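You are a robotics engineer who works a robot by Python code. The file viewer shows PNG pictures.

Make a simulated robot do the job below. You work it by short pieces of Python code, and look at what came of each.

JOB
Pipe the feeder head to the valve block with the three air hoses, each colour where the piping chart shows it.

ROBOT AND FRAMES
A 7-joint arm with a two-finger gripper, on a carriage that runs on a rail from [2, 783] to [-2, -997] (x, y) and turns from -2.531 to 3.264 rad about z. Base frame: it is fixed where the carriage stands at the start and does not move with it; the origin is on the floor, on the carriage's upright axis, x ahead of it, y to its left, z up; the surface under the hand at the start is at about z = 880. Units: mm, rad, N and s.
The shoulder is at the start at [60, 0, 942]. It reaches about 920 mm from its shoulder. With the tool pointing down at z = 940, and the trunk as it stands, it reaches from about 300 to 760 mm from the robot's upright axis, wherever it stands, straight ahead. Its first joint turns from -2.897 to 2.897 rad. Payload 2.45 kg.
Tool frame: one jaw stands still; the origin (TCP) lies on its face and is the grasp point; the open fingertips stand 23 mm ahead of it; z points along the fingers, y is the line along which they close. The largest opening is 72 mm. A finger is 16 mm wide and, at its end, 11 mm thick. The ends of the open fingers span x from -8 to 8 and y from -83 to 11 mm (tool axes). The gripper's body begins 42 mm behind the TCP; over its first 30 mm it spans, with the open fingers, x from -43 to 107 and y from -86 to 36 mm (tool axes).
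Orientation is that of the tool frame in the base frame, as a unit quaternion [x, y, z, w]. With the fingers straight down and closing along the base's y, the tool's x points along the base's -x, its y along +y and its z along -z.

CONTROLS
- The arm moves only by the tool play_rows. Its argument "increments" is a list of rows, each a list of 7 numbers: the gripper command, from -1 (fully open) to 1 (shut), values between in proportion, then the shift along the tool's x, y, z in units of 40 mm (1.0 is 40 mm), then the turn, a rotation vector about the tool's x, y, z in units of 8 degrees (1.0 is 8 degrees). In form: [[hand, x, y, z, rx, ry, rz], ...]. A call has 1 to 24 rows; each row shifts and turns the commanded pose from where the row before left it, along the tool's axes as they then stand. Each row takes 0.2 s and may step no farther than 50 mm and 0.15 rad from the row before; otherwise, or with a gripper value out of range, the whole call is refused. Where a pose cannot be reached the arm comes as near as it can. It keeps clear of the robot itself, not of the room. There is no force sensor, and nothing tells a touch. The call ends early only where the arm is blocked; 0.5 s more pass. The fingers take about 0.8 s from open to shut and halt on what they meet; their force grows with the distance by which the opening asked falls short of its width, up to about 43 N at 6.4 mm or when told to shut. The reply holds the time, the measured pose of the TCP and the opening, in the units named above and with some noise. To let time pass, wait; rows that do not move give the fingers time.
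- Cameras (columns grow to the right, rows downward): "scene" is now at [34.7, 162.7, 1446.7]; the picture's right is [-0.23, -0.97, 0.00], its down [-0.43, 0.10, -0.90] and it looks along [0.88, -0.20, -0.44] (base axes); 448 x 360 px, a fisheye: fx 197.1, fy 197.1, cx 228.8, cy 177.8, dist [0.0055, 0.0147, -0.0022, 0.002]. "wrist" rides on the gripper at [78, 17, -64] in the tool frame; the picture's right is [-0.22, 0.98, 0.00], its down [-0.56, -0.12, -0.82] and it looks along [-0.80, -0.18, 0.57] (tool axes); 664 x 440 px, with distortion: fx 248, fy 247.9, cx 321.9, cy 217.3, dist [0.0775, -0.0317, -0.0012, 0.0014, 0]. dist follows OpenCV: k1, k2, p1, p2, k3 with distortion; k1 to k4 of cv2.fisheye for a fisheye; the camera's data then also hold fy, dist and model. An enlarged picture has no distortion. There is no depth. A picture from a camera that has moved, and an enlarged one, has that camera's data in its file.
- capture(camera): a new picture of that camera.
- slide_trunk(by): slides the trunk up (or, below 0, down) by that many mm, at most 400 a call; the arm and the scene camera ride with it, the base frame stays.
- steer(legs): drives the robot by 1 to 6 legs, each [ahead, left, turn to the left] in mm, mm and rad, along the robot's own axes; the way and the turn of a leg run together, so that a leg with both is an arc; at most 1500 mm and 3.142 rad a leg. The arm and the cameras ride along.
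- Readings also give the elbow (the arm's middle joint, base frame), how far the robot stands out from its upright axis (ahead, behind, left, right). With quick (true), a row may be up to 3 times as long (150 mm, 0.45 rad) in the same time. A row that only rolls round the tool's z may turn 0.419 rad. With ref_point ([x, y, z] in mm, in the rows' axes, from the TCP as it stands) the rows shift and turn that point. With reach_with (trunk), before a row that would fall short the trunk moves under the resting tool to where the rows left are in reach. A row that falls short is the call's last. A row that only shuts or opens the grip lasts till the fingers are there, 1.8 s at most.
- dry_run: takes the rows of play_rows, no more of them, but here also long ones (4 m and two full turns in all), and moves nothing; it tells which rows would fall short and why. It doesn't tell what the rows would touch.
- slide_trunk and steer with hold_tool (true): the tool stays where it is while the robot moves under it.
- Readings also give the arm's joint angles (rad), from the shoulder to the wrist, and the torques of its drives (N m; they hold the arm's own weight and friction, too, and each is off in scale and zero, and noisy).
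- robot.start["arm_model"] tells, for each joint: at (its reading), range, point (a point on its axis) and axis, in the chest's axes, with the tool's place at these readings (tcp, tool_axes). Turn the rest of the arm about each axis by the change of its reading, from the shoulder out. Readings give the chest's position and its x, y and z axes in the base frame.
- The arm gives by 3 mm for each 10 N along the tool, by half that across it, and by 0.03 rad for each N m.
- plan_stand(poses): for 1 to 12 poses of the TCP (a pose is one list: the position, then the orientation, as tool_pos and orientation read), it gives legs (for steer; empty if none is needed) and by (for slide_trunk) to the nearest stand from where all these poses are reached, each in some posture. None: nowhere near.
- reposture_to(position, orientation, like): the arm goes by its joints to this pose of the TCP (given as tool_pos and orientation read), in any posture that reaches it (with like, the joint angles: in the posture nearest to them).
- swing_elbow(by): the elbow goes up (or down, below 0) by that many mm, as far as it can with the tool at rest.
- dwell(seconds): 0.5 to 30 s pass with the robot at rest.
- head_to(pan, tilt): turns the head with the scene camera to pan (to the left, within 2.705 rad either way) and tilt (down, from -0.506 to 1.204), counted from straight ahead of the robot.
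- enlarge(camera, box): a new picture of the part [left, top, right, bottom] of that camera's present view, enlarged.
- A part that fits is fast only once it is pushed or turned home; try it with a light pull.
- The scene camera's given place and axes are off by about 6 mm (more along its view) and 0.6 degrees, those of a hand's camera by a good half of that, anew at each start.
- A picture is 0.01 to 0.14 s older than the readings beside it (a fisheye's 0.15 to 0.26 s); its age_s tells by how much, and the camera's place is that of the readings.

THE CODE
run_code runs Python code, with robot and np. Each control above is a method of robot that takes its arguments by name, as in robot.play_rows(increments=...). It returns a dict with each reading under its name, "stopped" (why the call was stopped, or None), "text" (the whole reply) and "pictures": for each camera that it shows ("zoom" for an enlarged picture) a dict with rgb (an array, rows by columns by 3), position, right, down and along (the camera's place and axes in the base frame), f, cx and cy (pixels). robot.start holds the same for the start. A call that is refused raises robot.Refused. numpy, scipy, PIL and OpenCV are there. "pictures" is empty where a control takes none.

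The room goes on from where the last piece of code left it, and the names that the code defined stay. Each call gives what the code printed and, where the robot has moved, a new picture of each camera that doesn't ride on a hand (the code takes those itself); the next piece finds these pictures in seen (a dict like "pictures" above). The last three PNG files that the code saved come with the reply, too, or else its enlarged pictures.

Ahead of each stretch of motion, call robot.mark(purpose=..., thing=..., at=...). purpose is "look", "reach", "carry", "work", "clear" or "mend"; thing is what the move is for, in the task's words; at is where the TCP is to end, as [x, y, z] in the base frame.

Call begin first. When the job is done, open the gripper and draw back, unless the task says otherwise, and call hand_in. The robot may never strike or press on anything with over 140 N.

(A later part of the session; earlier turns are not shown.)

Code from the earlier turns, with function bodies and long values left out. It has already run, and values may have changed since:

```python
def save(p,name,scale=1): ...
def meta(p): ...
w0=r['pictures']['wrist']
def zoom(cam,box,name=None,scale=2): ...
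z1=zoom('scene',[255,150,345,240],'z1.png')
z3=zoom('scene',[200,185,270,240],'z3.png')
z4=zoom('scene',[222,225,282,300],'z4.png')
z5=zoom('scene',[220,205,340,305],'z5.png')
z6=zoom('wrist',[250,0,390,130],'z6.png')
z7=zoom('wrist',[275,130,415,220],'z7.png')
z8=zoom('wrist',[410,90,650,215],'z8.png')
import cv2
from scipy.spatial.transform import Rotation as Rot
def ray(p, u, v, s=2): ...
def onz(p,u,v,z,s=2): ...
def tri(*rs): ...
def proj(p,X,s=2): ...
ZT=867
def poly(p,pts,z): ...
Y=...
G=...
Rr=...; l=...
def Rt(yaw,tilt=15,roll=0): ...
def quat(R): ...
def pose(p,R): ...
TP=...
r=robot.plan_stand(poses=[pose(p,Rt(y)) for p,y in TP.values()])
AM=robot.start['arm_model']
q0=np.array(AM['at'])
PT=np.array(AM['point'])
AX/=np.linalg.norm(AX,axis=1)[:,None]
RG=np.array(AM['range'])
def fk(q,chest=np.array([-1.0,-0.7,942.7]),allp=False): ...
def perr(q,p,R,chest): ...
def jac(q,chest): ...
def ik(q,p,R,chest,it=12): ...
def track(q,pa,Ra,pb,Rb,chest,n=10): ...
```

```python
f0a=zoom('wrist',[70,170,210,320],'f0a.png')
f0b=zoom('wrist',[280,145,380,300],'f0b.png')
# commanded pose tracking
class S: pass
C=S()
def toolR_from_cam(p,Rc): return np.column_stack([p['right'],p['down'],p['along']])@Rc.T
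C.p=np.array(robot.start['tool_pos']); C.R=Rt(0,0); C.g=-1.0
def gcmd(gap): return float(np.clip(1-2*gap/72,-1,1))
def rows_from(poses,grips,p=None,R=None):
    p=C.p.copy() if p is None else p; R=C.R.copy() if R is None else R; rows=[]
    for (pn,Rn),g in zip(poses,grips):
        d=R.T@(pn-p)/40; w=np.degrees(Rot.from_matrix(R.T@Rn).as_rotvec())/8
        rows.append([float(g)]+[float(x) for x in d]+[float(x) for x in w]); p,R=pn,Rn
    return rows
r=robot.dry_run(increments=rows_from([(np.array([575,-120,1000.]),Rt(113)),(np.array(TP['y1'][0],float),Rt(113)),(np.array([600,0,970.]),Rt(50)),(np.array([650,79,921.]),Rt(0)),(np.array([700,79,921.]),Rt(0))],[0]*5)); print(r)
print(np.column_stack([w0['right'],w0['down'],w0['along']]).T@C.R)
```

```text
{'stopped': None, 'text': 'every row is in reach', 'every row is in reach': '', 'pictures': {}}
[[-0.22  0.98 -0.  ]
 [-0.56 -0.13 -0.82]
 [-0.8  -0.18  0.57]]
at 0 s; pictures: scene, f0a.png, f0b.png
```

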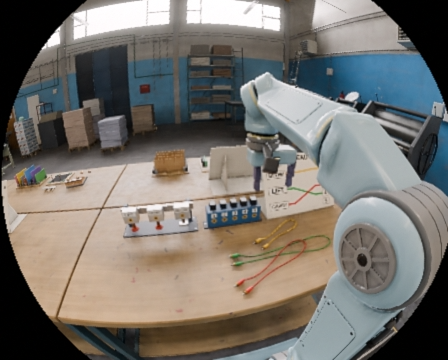

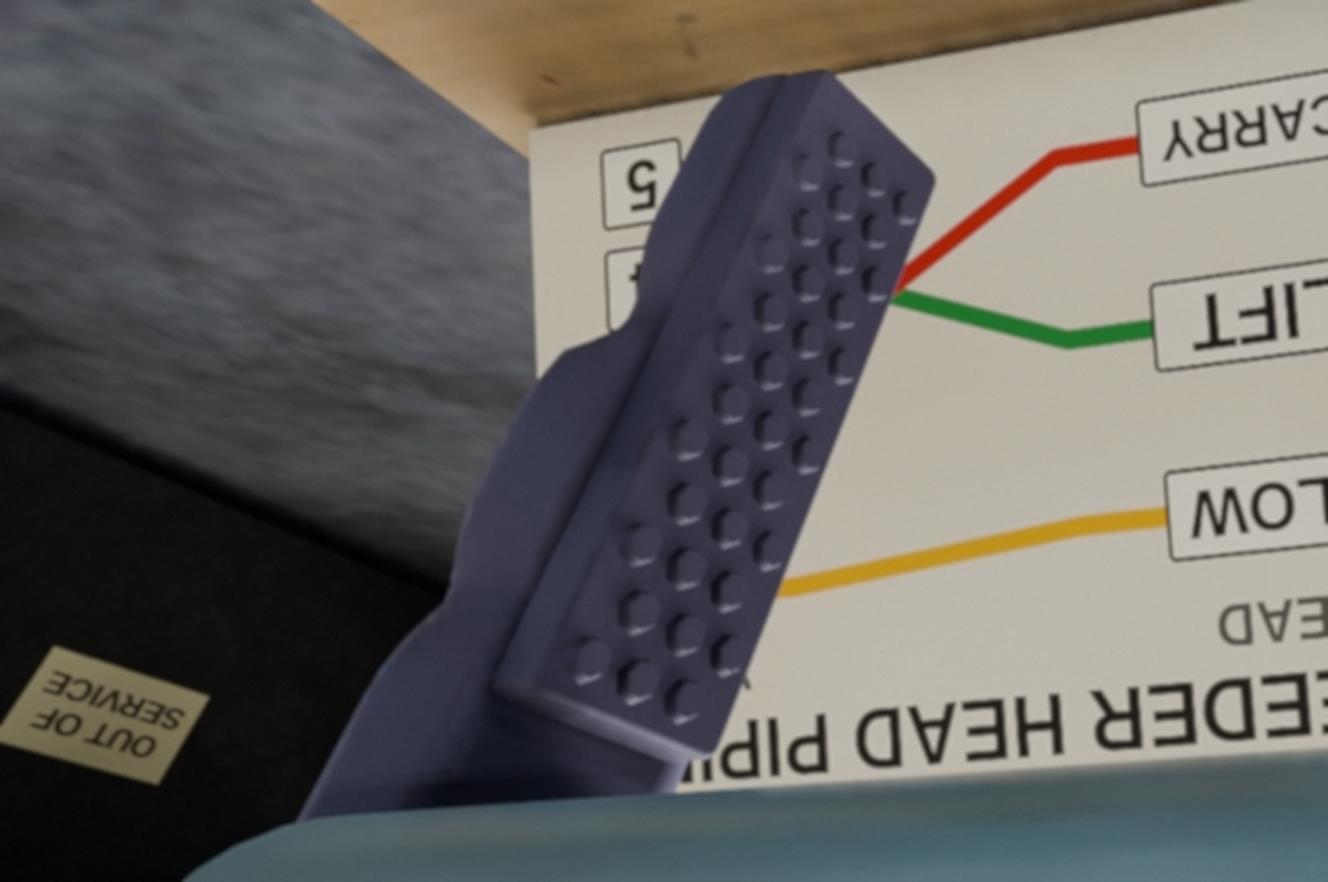

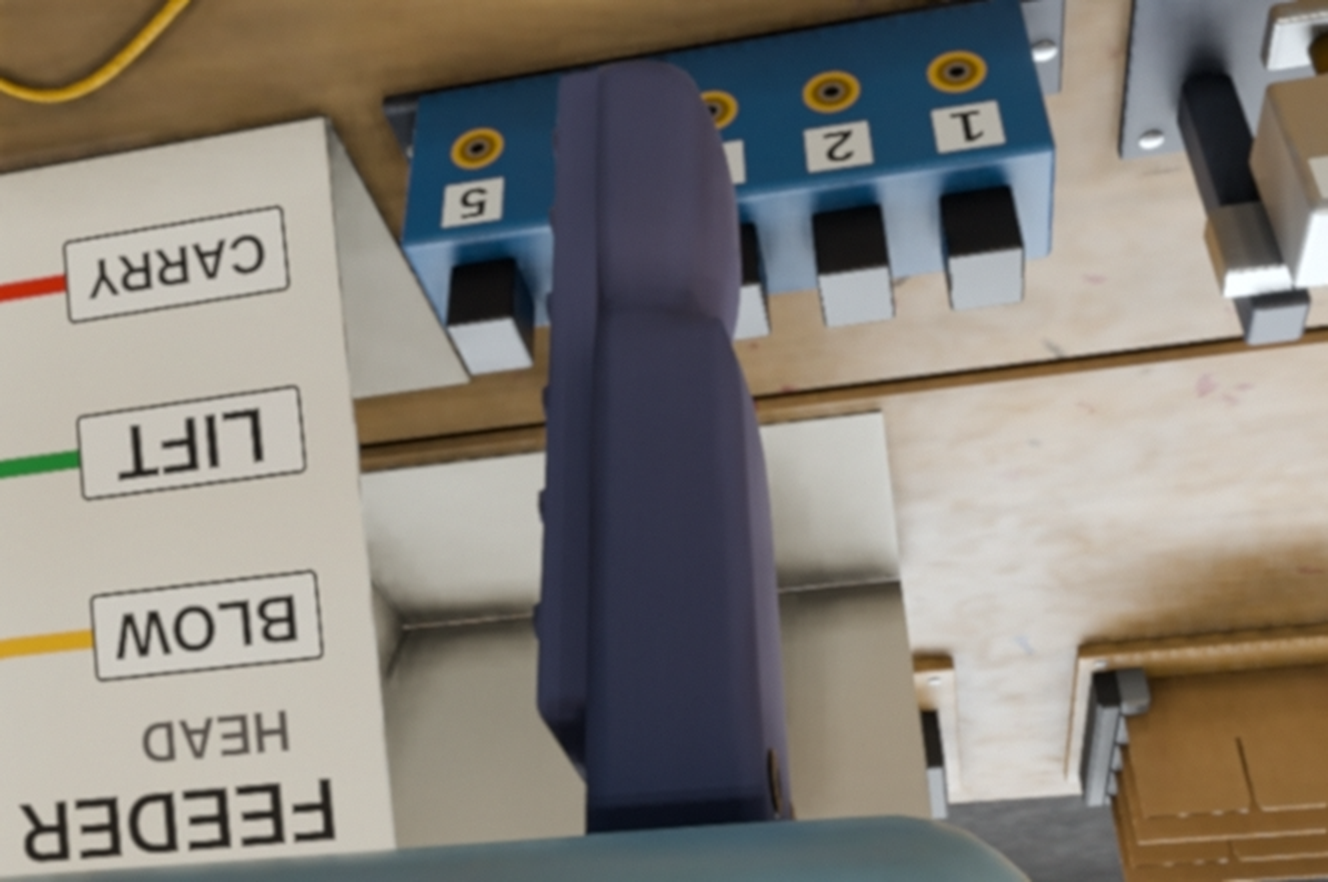

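```python
X5,e=tri(ray(z1,651,484),ray(f0a,641,184));print(X5,e)
XB,e=tri(ray(z1,259,246),ray(f0a,1167,517));print(XB,e)
XC,e=tri(ray(z1,295,506),ray(f0a,1139,145));print(XC,e)
up=(XB-XC);up[1]=0;up/=np.linalg.norm(up)
o,d=ray(z1,570,198); n=np.cross(up,[0,1,0]); X1=o+d*((X5-o)@n)/(d@n); X1[1]=X5[1]; print(X1)
RC0=C.R.T@np.column_stack([w0['right'],w0['down'],w0['along']]); TC0=np.array([78,17,-64.])
def camat(p,R,base=w0):
    c=dict(base); M=R@RC0; c['position']=p+R@TC0; c['right'],c['down'],c['along']=M.T; return c
for p,y,t in [([460,-40,1160],0,10),([460,-40,1160],5,10),([470,-45,1140],0,12)]:
    c=camat(np.array(p,float),Rt(y,t)); print(p,y,t,proj(c,X5),proj(c,X1),'y1',proj(c,[575,-85,876]),'V1',proj(c,[711,70,904]),'LIFT',proj(c,[707,430,958]))
```

```text
[ 688.18 -504.82  936.29] [3.03 3.03]
[ 699.38 -236.81 1109.32] [1.44 1.44]
[ 709.46 -291.3   938.57] [3.59 3.59]
[ 676.83 -504.82 1128.4 ]
[460, -40, 1160] 0 10 [205.65 372.75] [106.84 581.21] y1 [599.6  110.87] V1 [830.92 251.06] LIFT [1412.79  208.32]
[460, -40, 1160] 5 10 [140.14 350.94] [ 21.54 573.13] y1 [583.   107.78] V1 [801.52 264.28] LIFT [1341.15  250.98]
[470, -45, 1140] 0 12 [186.31 373.83] [ 88.77 596.43] y1 [598.09  94.52] V1 [843.61 243.52] LIFT [1435.32  207.62]
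at 0 s; pictures: none, as the robot has not moved
```

```python
from scipy.interpolate import PchipInterpolator, CubicSpline
C.yt=np.array([0.,0.,0.])  # yaw, tilt, roll
LOG=[]
def plan(wps,v=42,w=7.5,nmin=2,ease=0.35):
    # wps: list of [x,y,z,yaw,tilt,(roll)], smooth path from the commanded pose through them
    W=np.array([np.r_[C.p,C.yt]]+[np.r_[x,[0]*(6-len(x))] for x in wps],float)
    seg=np.maximum(np.linalg.norm(np.diff(W[:,:3],axis=0),axis=1)/v,np.linalg.norm(np.diff(W[:,3:],axis=0),axis=1)/w)+1e-6
    u=np.r_[0,np.cumsum(seg)]; f=PchipInterpolator(u,W,axis=0)
    uu=np.linspace(0,u[-1],400); D=f(uu)
    c=np.r_[0,np.cumsum(np.maximum(np.linalg.norm(np.diff(D[:,:3],axis=0),axis=1)/v,np.linalg.norm(np.diff(D[:,3:],axis=0),axis=1)/w)+1e-9)]
    L=c[-1]; N=max(nmin,int(np.ceil(L)))
    while True:
        k=np.arange(N)+0.5; nr=min(2.5,N/2); sp=np.minimum(1,np.minimum(k/nr,(N-k)/nr)); st=sp/sp.sum()*L
        if st.max()<=1.0: break
        N+=1
    return f(np.interp(np.cumsum(st),c,uu))
def play(P,gap=None,hold=0,dry=False):
    poses=[(x[:3],Rt(*x[3:])) for x in P]+[(P[-1][:3],Rt(*P[-1][3:]))]*hold
    if gap is None: gs=[C.g]*len(poses)
    elif np.isscalar(gap): gs=[gcmd(gap)]*len(poses)
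    else: gs=[gcmd(g) for g in gap]; gs+= [gs[-1]]*(len(poses)-len(gs))
    rows=rows_from(poses,gs)
    if dry: return robot.dry_run(increments=rows[:24])['text'],len(rows)
    for i in range(0,len(rows),24):
        r=robot.play_rows(increments=rows[i:i+24])
        if r['stopped']: print('STOPPED',r['text']); break
    C.p=np.array(P[-1][:3]);C.yt=np.array(P[-1][3:]);C.R=Rt(*C.yt);C.g=gs[-1];C.r=r;LOG.append((C.p.copy(),C.yt.copy(),{k:v for k,v in r.items() if k!='pictures'}))
    Rm=Rot.from_quat(r['orientation']).as_matrix()
    print(len(rows),'rows t',r['t'],'pos',r['tool_pos'],'err',np.array(r['tool_pos'])-C.p,'roterr(deg)',np.degrees(Rot.from_matrix(Rm@C.R.T).as_rotvec()),'gap',r['finger_gap'],'q',r['joint angles'],'chest',r['chest position'])
    return r
robot.mark(purpose='reach',thing='yellow hose, first plug',at=[566,-92,893])
r=play(plan([[460,-40,1160,0,10]]),gap=32)
print(r['text'],r['pictures'].keys())
w1=robot.capture(camera='wrist')['pictures']['wrist'];save(w1,'w1.png',2)
c1=zoom('wrist',[10,150,290,330],'c1.png')
```

```text
6 rows t 1.7 pos [462.9, -40.8, 1160.8] err [ 2.9 -0.8  0.8] roterr(deg) [ 0.02  0.13 -0.23] gap 32.0 q [0.086, 0.021, -0.026, 1.691, -0.414, 1.494, -0.548] chest [-1.0, -0.7, 942.7]
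t: 1.7
tool_pos: [462.9, -40.8, 1160.8]
orientation: [0.002, 0.996, 0.0, 0.086]
finger_gap: 32.0
joint angles: [0.086, 0.021, -0.026, 1.691, -0.414, 1.494, -0.548]
joint torques: [-0.2, -12.24, -0.23, -8.1, -0.09, -0.23, 0.0]
elbow: [106.9, -3.9, 1349.5]
joints allow a turn about the tool's z of: [3.491, -2.443]
trunk travel left (down, up): [-425.0, 165.0]
robot x, y, heading: [-1.6, 0.2, 0.004]
stands out: [496.0, 228.0, 993.0, 1207.0]
chest position: [-1.0, -0.7, 942.7]
chest axes: [[1.0, 0.0, 0.0001], [0.0, 1.0, 0.0], [-0.0001, 0.0, 1.0]]
head pan, tilt: [-0.227, 0.452] dict_keys([])
at 2 s; pictures: scene, w1.png, c1.png
```

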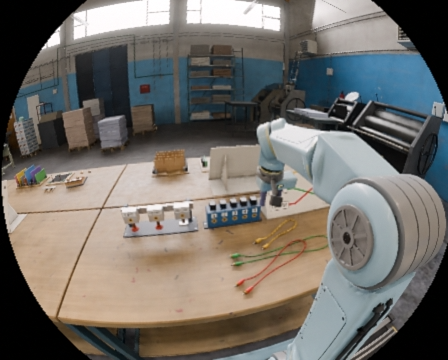

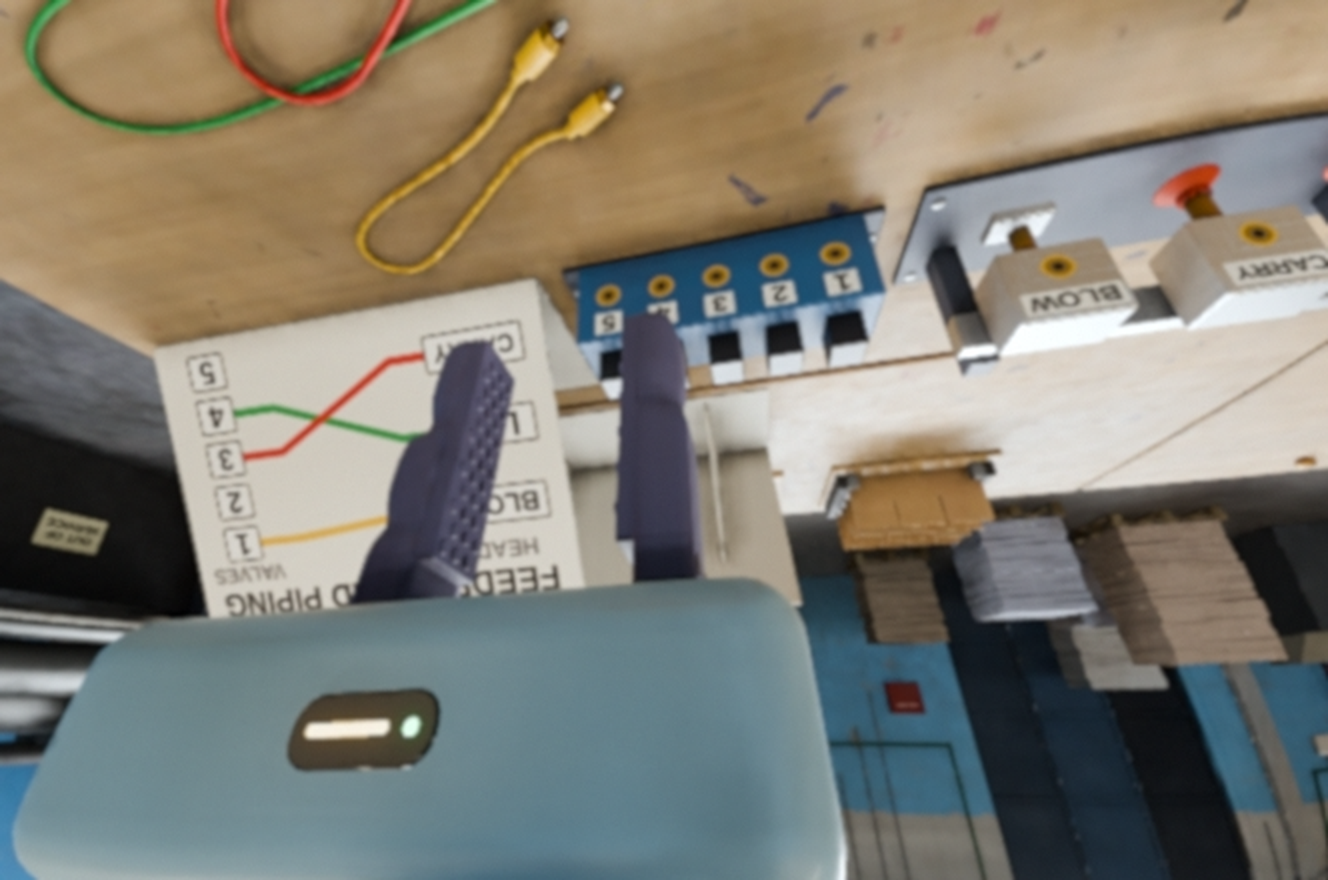

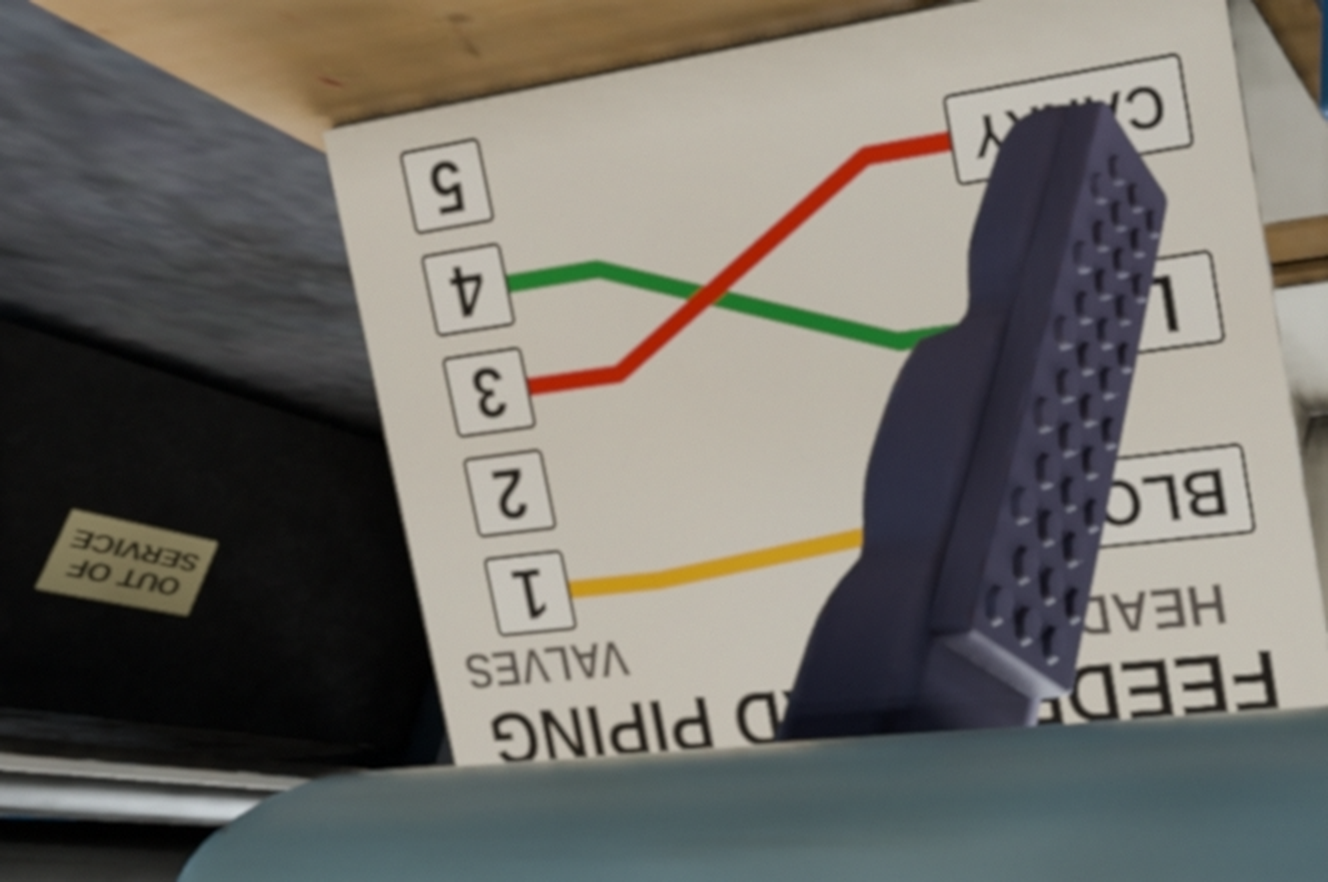

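```python
f1a=zoom('wrist',[165,160,285,310],'f1a.png')
s1a=zoom('wrist',[280,85,450,195],'s1a.png')
s1b=zoom('wrist',[440,50,664,195],'s1b.png')
p1a=zoom('wrist',[235,0,345,75])
t1a=zoom('wrist',[350,0,560,120])
for z in (w1,f1a,s1a,s1b): print(z['position'],z['right'],z['down'],z['along'],z['f'])
```

```text
[ 374.3  -23.3 1208.2] [0.22 0.98 0.04] [ 0.41 -0.12  0.9 ] [ 0.89 -0.18 -0.43] 248.0
[ 374.3  -23.3 1208.2] [0.22 0.98 0.04] [ 0.41 -0.12  0.9 ] [ 0.89 -0.18 -0.43] 734.2
[ 374.3  -23.3 1208.2] [0.22 0.98 0.04] [ 0.41 -0.12  0.9 ] [ 0.89 -0.18 -0.43] 984.3
[ 374.3  -23.3 1208.2] [0.22 0.98 0.04] [ 0.41 -0.12  0.9 ] [ 0.89 -0.18 -0.43] 742.9
at 2 s; pictures: f1a.png, s1a.png, s1b.png
```

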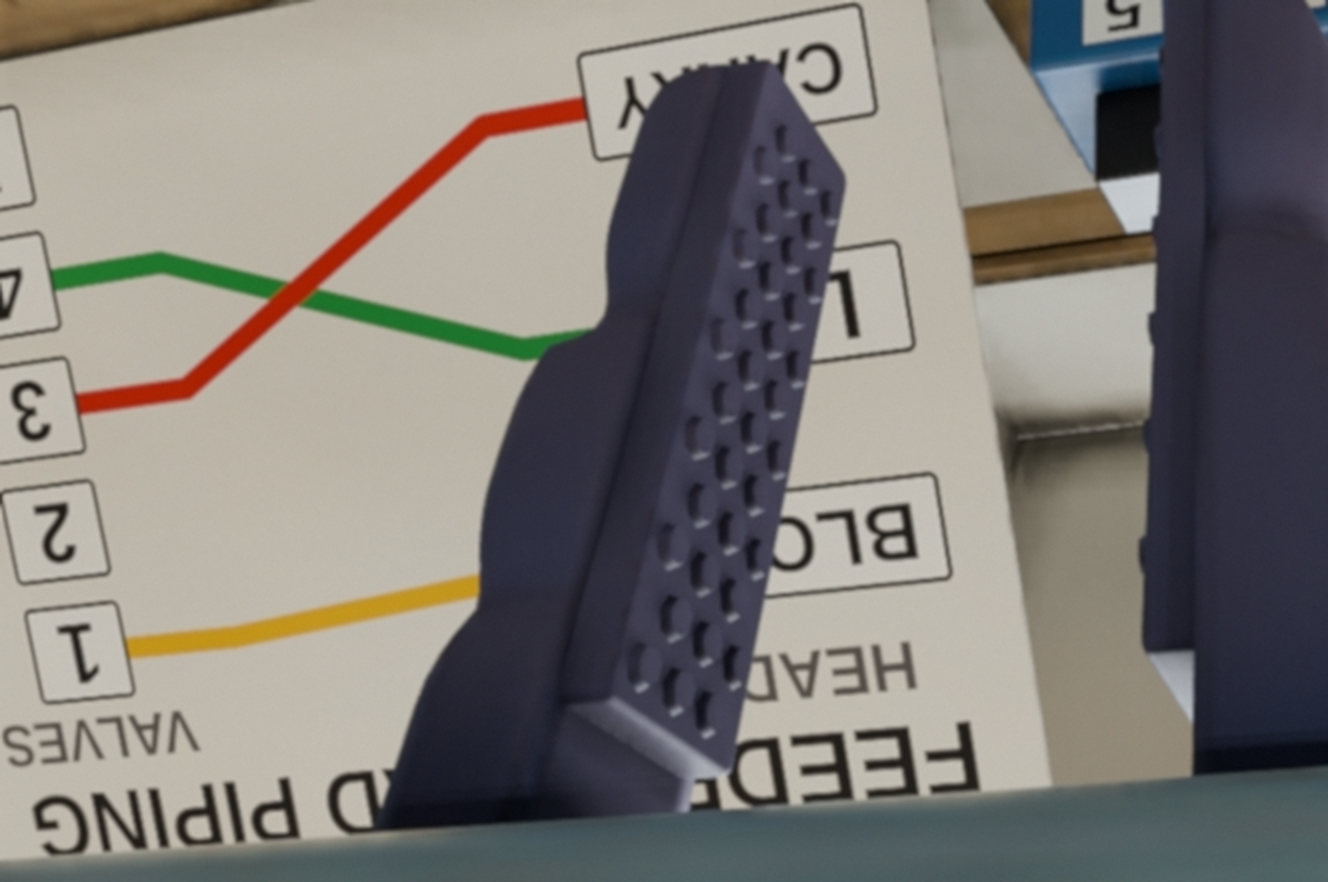

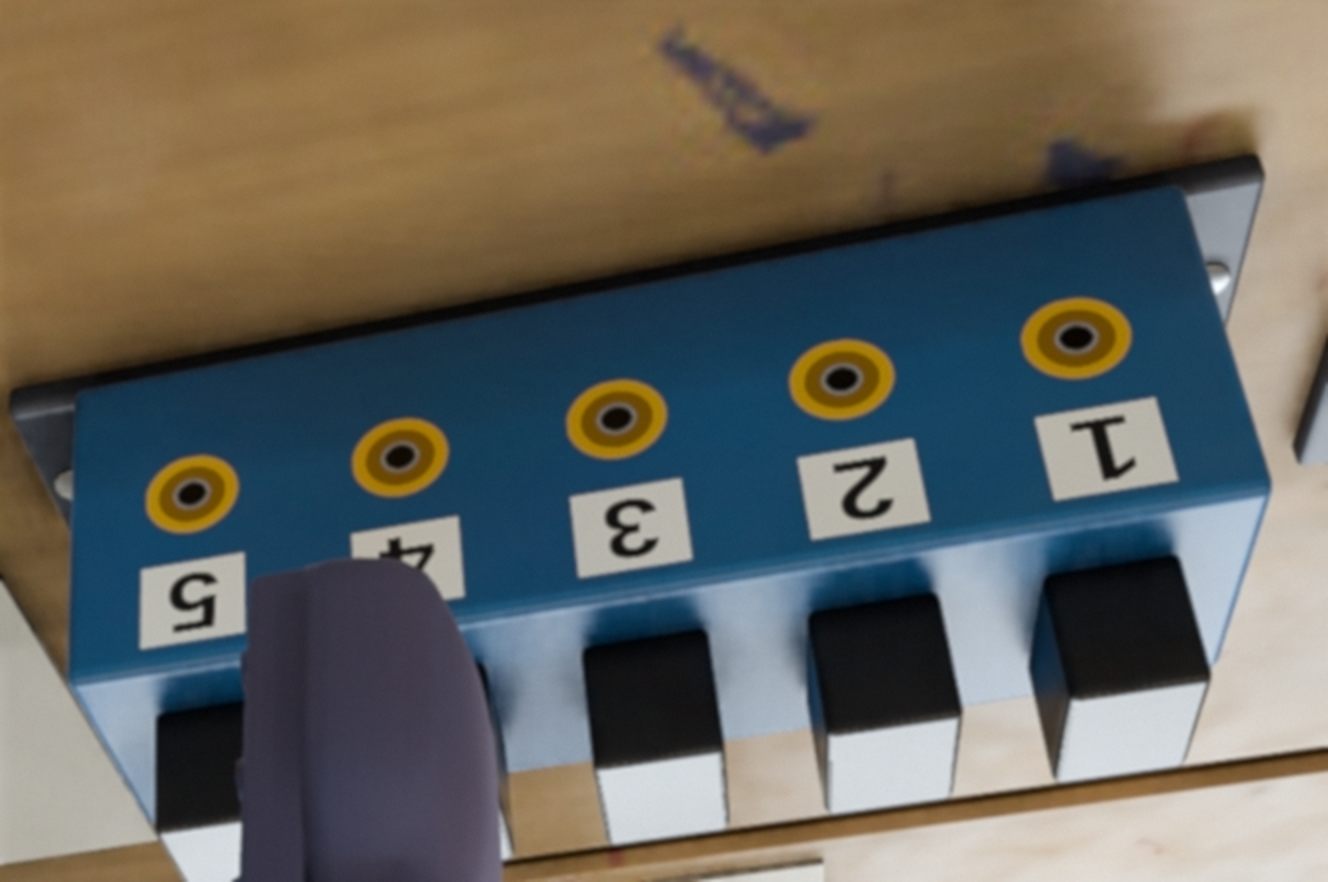

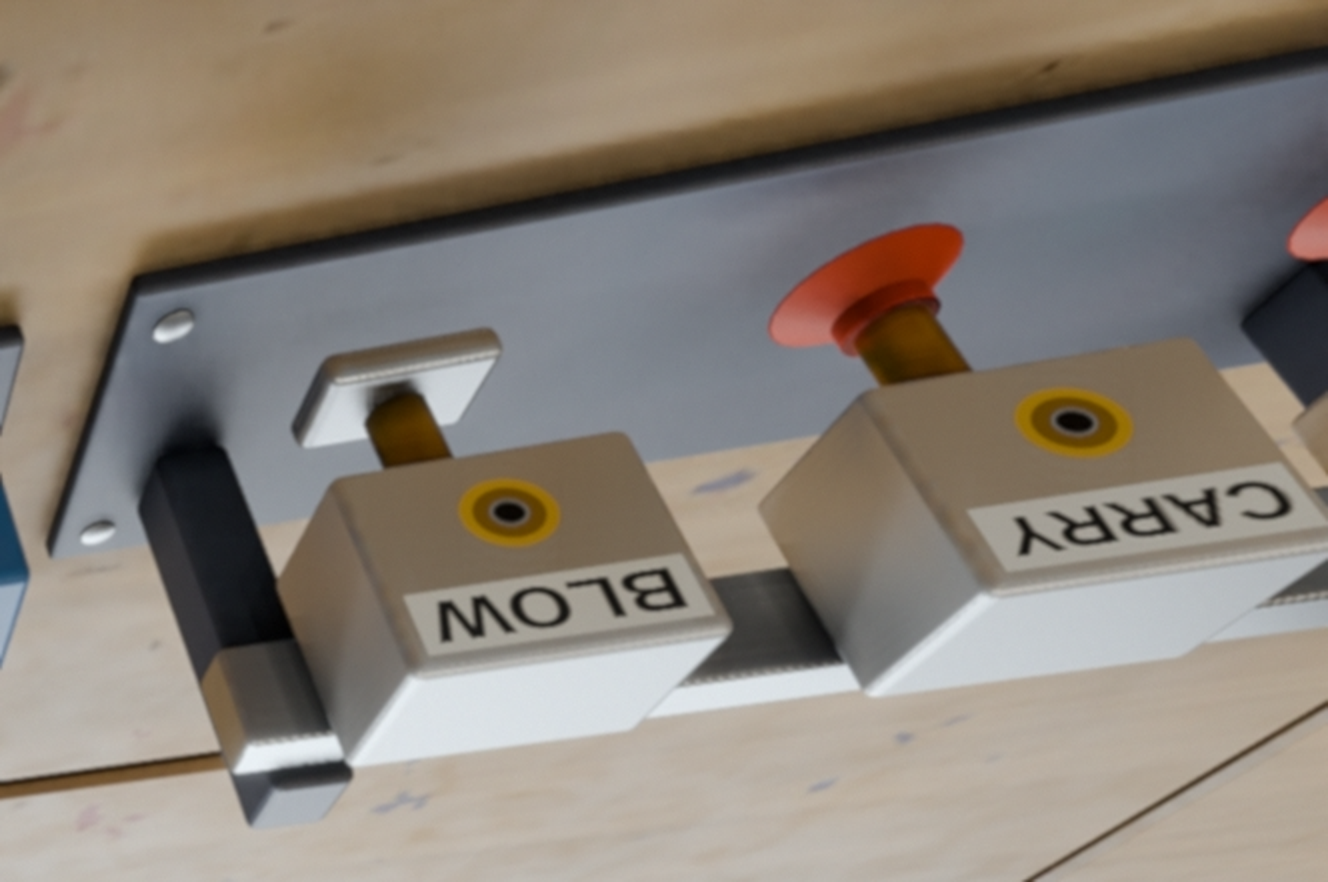

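```python
def camR(p): return np.column_stack([p['right'],p['down'],p['along']])
R0m=Rot.from_quat(robot.start['orientation']).as_matrix(); R1m=Rot.from_quat(LOG[0][2]['orientation']).as_matrix()
np.set_printoptions(precision=4)
print(R0m.T@camR(w0)); print(R1m.T@camR(w1)); print(np.array(AM['tool_axes'])@camR(w0))
print(R0m.T@(w0['position']-np.array(robot.start['tool_pos'])),R1m.T@(w1['position']-np.array(LOG[0][2]['tool_pos'])))
RC0=Rot.from_matrix([R0m.T@camR(w0),R1m.T@camR(w1)]).mean().as_matrix()
TC0=(R0m.T@(w0['position']-np.array(robot.start['tool_pos']))+R1m.T@(w1['position']-np.array(LOG[0][2]['tool_pos'])))/2
np.set_printoptions(precision=2)
def intool(p,RC=None,TC=None):
    RC=RC0 if RC is None else RC; TC=TC0 if TC is None else TC
    c=dict(p); c['position']=TC.copy(); c['right'],c['down'],c['along']=RC.T; return c
FP=[((829,71),(769,63)),((935,180),(846,180)),((535,685),(612,698)),((713,752),(729,770)),((585,683),(640,687)),((634,702),(674,710)),((682,721),(708,733)),((727,675),(734,686)),((907,221),(828,222)),((877,298),(813,300)),((843,383),(796,385)),((807,473),(777,476)),((768,570),(756,576)),((686,459),(701,456)),((637,565),(672,566)),((845,165),(787,158))]
for a,b in FP:
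    o,d=ray(intool(f0a),*a); o2,d2=ray(intool(f1a),*b)
    X,e=tri((o+[0,72,0],d),(o2+[0,32,0],d2)); print(X,e)
for nm,(u,v) in dict(tipnear=(557,78),rear=(539,708)).items():
    o,d=ray(intool(f0b),u,v); print(nm,o+d*(8-o[0])/d[0])
```

```text
[[-0.2177 -0.5595 -0.7998]
 [ 0.976  -0.1262 -0.1774]
 [-0.0016 -0.8192  0.5735]]
[[-0.2159 -0.5598 -0.8   ]
 [ 0.9764 -0.1229 -0.1776]
 [ 0.0011 -0.8195  0.5731]]
[[-0.2181 -0.5585 -0.8004]
 [ 0.9759 -0.1248 -0.179 ]
 [ 0.0002 -0.8201  0.5722]]
[ 77.7069  16.7177 -63.4892] [ 79.2328  17.163  -61.8916]
[ 2.08 -6.93 25.93] [0.13 0.13]
[-11.87  -6.21  24.74] [0.04 0.04]
[  3.78  -5.54 -29.56] [0.27 0.27]
[-11.94  -6.38 -28.87] [0.12 0.12]
[ -0.05  -6.43 -27.66] [0.06 0.06]
[ -4.1   -6.39 -27.63] [0.03 0.03]
[ -8.22  -6.19 -27.69] [0.02 0.02]
[-10.64  -6.45 -23.42] [0.01 0.01]
[-11.08  -6.69  19.36] [0.08 0.08]
[-10.96  -6.55  10.76] [0.07 0.07]
[-10.64  -6.32   1.91] [0.01 0.01]
[-10.54  -6.31  -6.58] [0.04 0.04]
[-10.53  -6.39 -15.01] [0.03 0.03]
[  0.61  -5.54 -11.23] [0. 0.]
[  0.43  -5.89 -19.46] [0.01 0.01]
[-2.34 -6.17 18.96] [0. 0.]
tipnear [ 8.   -3.45 19.13]
rear [  8.    -3.18 -31.4 ]
at 2 s; pictures: none, as the robot has not moved
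```

```python
TC0=np.array([78,17,-64.])
DT=np.array([4.5,5.4,-1.8]); DR=np.zeros(3)
def toolpose(p):
    R=Rot.from_matrix(camR(p)@RC0.T).as_matrix(); return p['position']-R@TC0,R
def cor(p,DT_=None,DR_=None):
    t,R=toolpose(p); c=dict(p); dt=DT if DT_ is None else DT_; dr=DR if DR_ is None else DR_
    c['position']=t+R@(TC0+dt); c['right'],c['down'],c['along']=(R@Rot.from_rotvec(dr).as_matrix()@RC0).T; return c
def ring(p,u,v,rad,show=False):
    # centre of the yellow ring near (u,v) given in 2x pixels; returns 2x pixels
    im=cv2.resize(p['rgb'],None,fx=2,fy=2,interpolation=cv2.INTER_CUBIC).astype(float)
    yel=(im[...,0]+im[...,1])/2-im[...,2]
    from scipy.ndimage import map_coordinates,gaussian_filter
    yel=gaussian_filter(yel,1); c=np.array([u,v],float)
    for it in range(2):
        pts=[]
        for a in np.linspace(0,2*np.pi,72,endpoint=False):
            rr=np.arange(0.35*rad,1.4*rad,0.25); val=map_coordinates(yel,[c[1]+rr*np.sin(a),c[0]+rr*np.cos(a)],order=1)
            g=np.gradient(val); i=np.argmin(g); pts.append(c+rr[i]*np.array([np.cos(a),np.sin(a)]))
        pts=np.array(pts,np.float32); el=cv2.fitEllipse(pts); c=np.array(el[0])
    return c,el,pts
OB={}
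for k,p,u,v,rad in [('V1',z7,1014,274,50),('V2',z7,804,307,48),('V5',z7,212,402,44),('LIFT',z8,1080,376,44),('CARRY',z8,661,438,39),('BLOW',z8,278,495,35),
  ('V1',s1a,1076,338,56),('V2',s1a,842,379,53),('V3',s1a,617,418,50),('V4',s1a,400,457,49),('V5',s1a,192,494,47),('BLOW',s1b,509,512,51),('CARRY',s1b,1074,422,60)]:
    c,el,_=ring(p,u,v,rad); OB.setdefault(k,[]).append((p,c[0],c[1])); print(k,c,np.array(el[1]))
for k,o in OB.items():
    if len(o)>1: print(k,*tri(*[ray(cor(p),u,v) for p,u,v in o]))
save(p1a,'p1a.png',2); save(t1a,'t1a.png',2)
```

```text
V1 [1013.2   274.49] [64.9  95.79]
V2 [803.64 307.96] [63.9  93.05]
V5 [211.76 402.64] [59.49 87.13]
LIFT [1079.84  377.1 ] [42.93 87.18]
CARRY [661.06 439.16] [43.71 75.9 ]
BLOW [277.76 495.99] [43.85 66.99]
V1 [1075.84  337.82] [ 78.89 108.67]
V2 [841.31 379.18] [ 77.56 103.48]
V3 [616.04 418.93] [75.64 99.9 ]
V4 [399.54 457.01] [73.87 96.88]
V5 [191.32 493.75] [71.46 94.23]
BLOW [508.93 512.19] [ 65.84 100.03]
CARRY [1073.44  422.34] [ 66.5 117.5]
V1 [686.74  71.78 924.65] [0.07 0.07]
V2 [686.31  26.74 924.73] [0.08 0.08]
V5 [ 685.42 -108.24  924.58] [0.14 0.14]
CARRY [688.23 311.82 972.06] [0.01 0.01]
BLOW [687.44 201.63 971.98] [0.03 0.03]
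at 2 s; pictures: p1a.png, t1a.png
```

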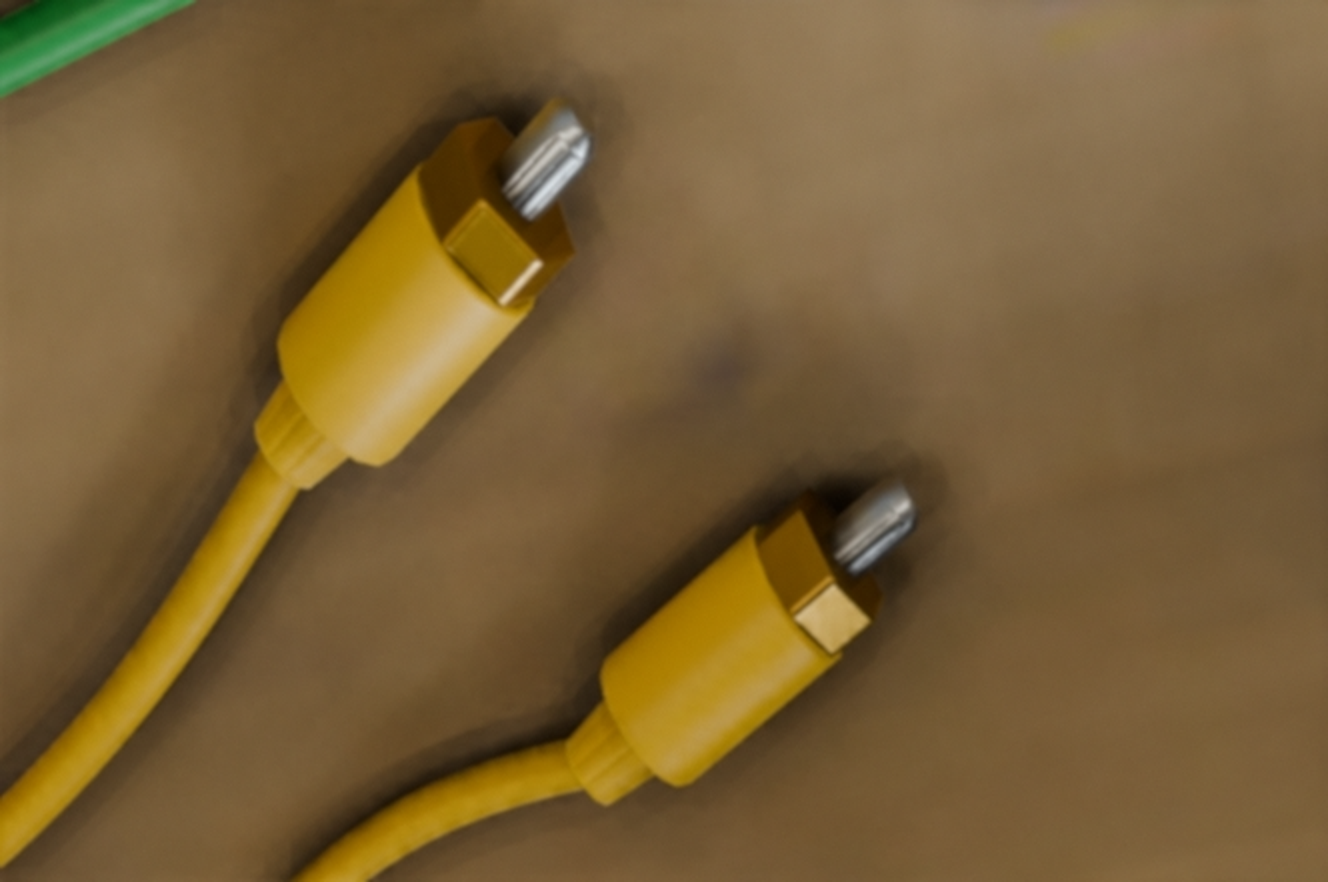

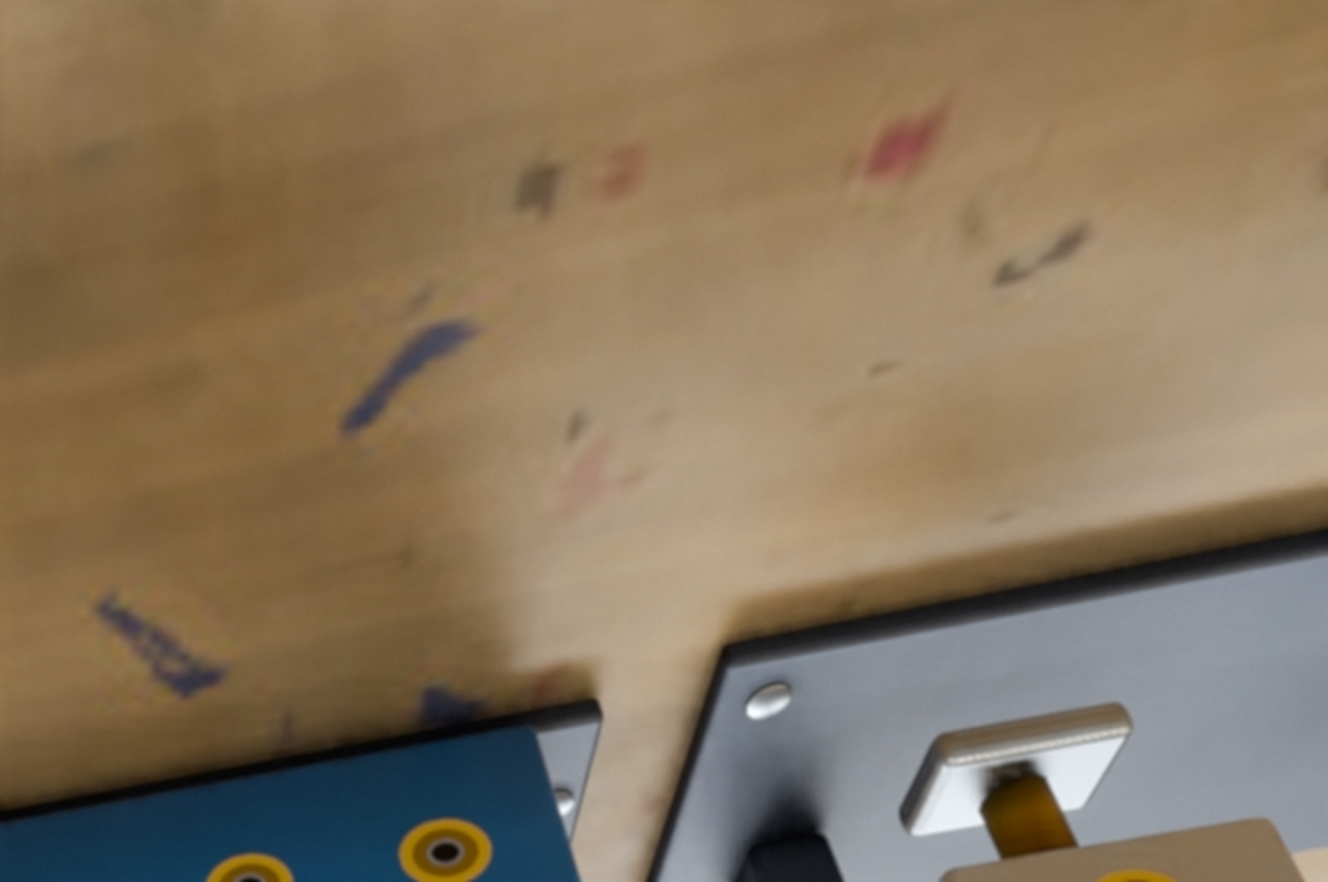

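```python
def ortho(p,z,x0,x1,y0,y1,res=0.25):
    xs=np.arange(x1,x0,-res); ys=np.arange(y1,y0,-res)
    X,Yy=np.meshgrid(xs,ys,indexing='ij'); V=np.stack([X,Yy,np.full_like(X,z)],-1)-p['position']; c=V@camR(p)
    x,y=c[...,0]/c[...,2],c[...,1]/c[...,2]
    if 'dist' in p:
        k1,k2,p1,p2,k3=p['dist']; r2=x*x+y*y; f=1+k1*r2+k2*r2*r2+k3*r2**3
        x,y=x*f+2*p1*x*y+p2*(r2+2*x*x),y*f+p1*(r2+2*y*y)+2*p2*x*y; bad=(r2>3)|(c[...,2]<=0)
    else: bad=c[...,2]<=0
    u=p['cx']+p['f']*x; v=p['cy']+p.get('fy',p['f'])*y; u[bad]=-100
    return cv2.remap(p['rgb'],u.astype(np.float32),v.astype(np.float32),cv2.INTER_CUBIC)
for k,(a,b) in {'spot2':((z6,1111,588),(t1a,538,186)),'dot':((z6,1174,752),(t1a,575,427)),'blueA':((z6,998,749),(t1a,347,430)),'red':((z8,68,48),(t1a,897,148)),'blueB':((z7,777,93),(s1a,813,125)),'blueC':((z7,640,12),(s1a,672,40)),
 'y1tip':((z6,529,668),(p1a,908,496)),'y2tip':((z6,397,532),(p1a,579,120)),'y1back':((z6,405,762),(p1a,586,773)),'y2back':((z6,282,650),(p1a,280,462)),
 'vTL':((z7,1174,402),(s1a,1268,484)),'coil1_fbL':((z7,1102,466),(s1a,1175,558)),'coil1_ftL':((z7,1124,569),(s1a,1207,680)),'vbotL':((z7,1116,152),(s1a,1183,188)),'baseL':((z7,1188,127),(s1a,1255,155)),'BLOW_TR':((z8,208,602),(s1b,416,675))}.items():
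    print(k,*tri(ray(cor(a[0]),*a[1:]),ray(cor(b[0]),*b[1:])))
```

```text
spot2 [569.15  83.01 880.58] [0.18 0.18]
dot [619.01  98.47 879.66] [0.1 0.1]
blueA [608.79  52.43 878.46] [0.33 0.33]
red [580.6  148.23 874.97] [0.63 0.63]
blueB [662.37  27.09 881.08] [0.42 0.42]
blueC [632.3    0.83 885.34] [0.06 0.06]
y1tip [550.21 -60.59 893.34] [0.41 0.41]
y2tip [506.48 -78.2  905.26] [0.08 0.08]
y1back [ 574.4  -103.06  883.79] [0.55 0.55]
y2back [ 530.5  -117.5   897.29] [0.25 0.25]
vTL [691.37  99.06 964.07] [0.51 0.51]
coil1_fbL [703.4   83.77 968.18] [0.05 0.05]
coil1_ftL [704.32  83.83 996.08] [0.01 0.01]
vbotL [686.58  98.6  891.62] [0.17 0.17]
baseL [693.89 116.43 879.08] [0.13 0.13]
BLOW_TR [ 688.12  170.22 1011.25] [0.17 0.17]
at 2 s; pictures: none, as the robot has not moved
```

```python
P=plan([[563,-108,968,117,15]]); print(play(P,dry=True))
r=play(P)
w2=robot.capture(camera='wrist')['pictures']['wrist'];save(w2,'w2.png',2)
t,R=toolpose(w2); print(t,t-C.p,np.degrees(Rot.from_matrix(R@C.R.T).as_rotvec()))
print(toolpose(w1)[0]-LOG[0][0],np.degrees(Rot.from_matrix(toolpose(w1)[1]@Rt(0,10).T).as_rotvec()))
```

```text
('every row is in reach', 19)
19 rows t 5.9 pos [562.4, -109.2, 967.9] err [-0.6 -1.2 -0.1] roterr(deg) [0.01 0.21 0.26] gap 32.0 q [0.417, 0.557, 0.208, 1.529, -0.33, 1.471, -2.74] chest [-0.9, -0.7, 942.7]
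[ 563.86 -107.64  967.84] [ 0.86  0.36 -0.16] [0.03 0.05 0.14]
[ 2.06 -0.65 -1.47] [-0.07  0.13 -0.19]
at 6 s; pictures: scene, w2.png
```

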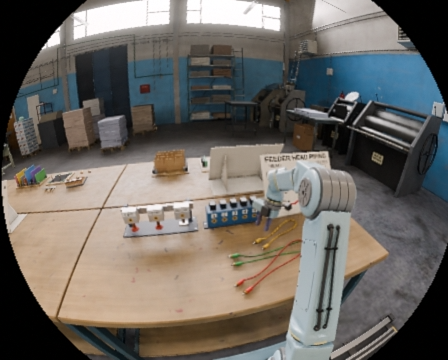

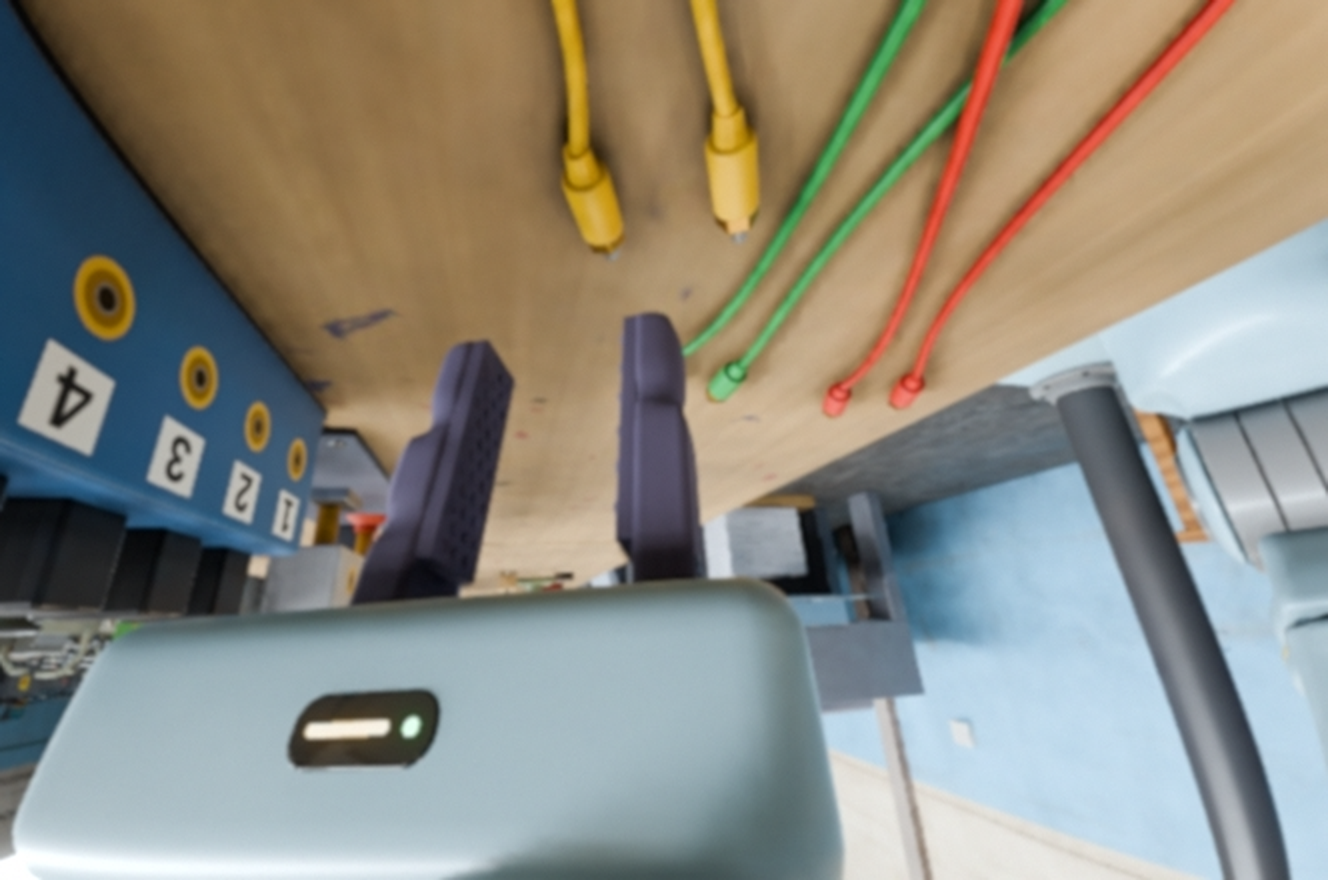

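```python
s2a=zoom('wrist',[20,115,180,255],'s2a.png')
p2a=zoom('wrist',[270,45,400,135],'p2a.png')
t2a=zoom('wrist',[320,130,480,220],'t2a.png')
```

```text
at 6 s; pictures: s2a.png, p2a.png, t2a.png
```

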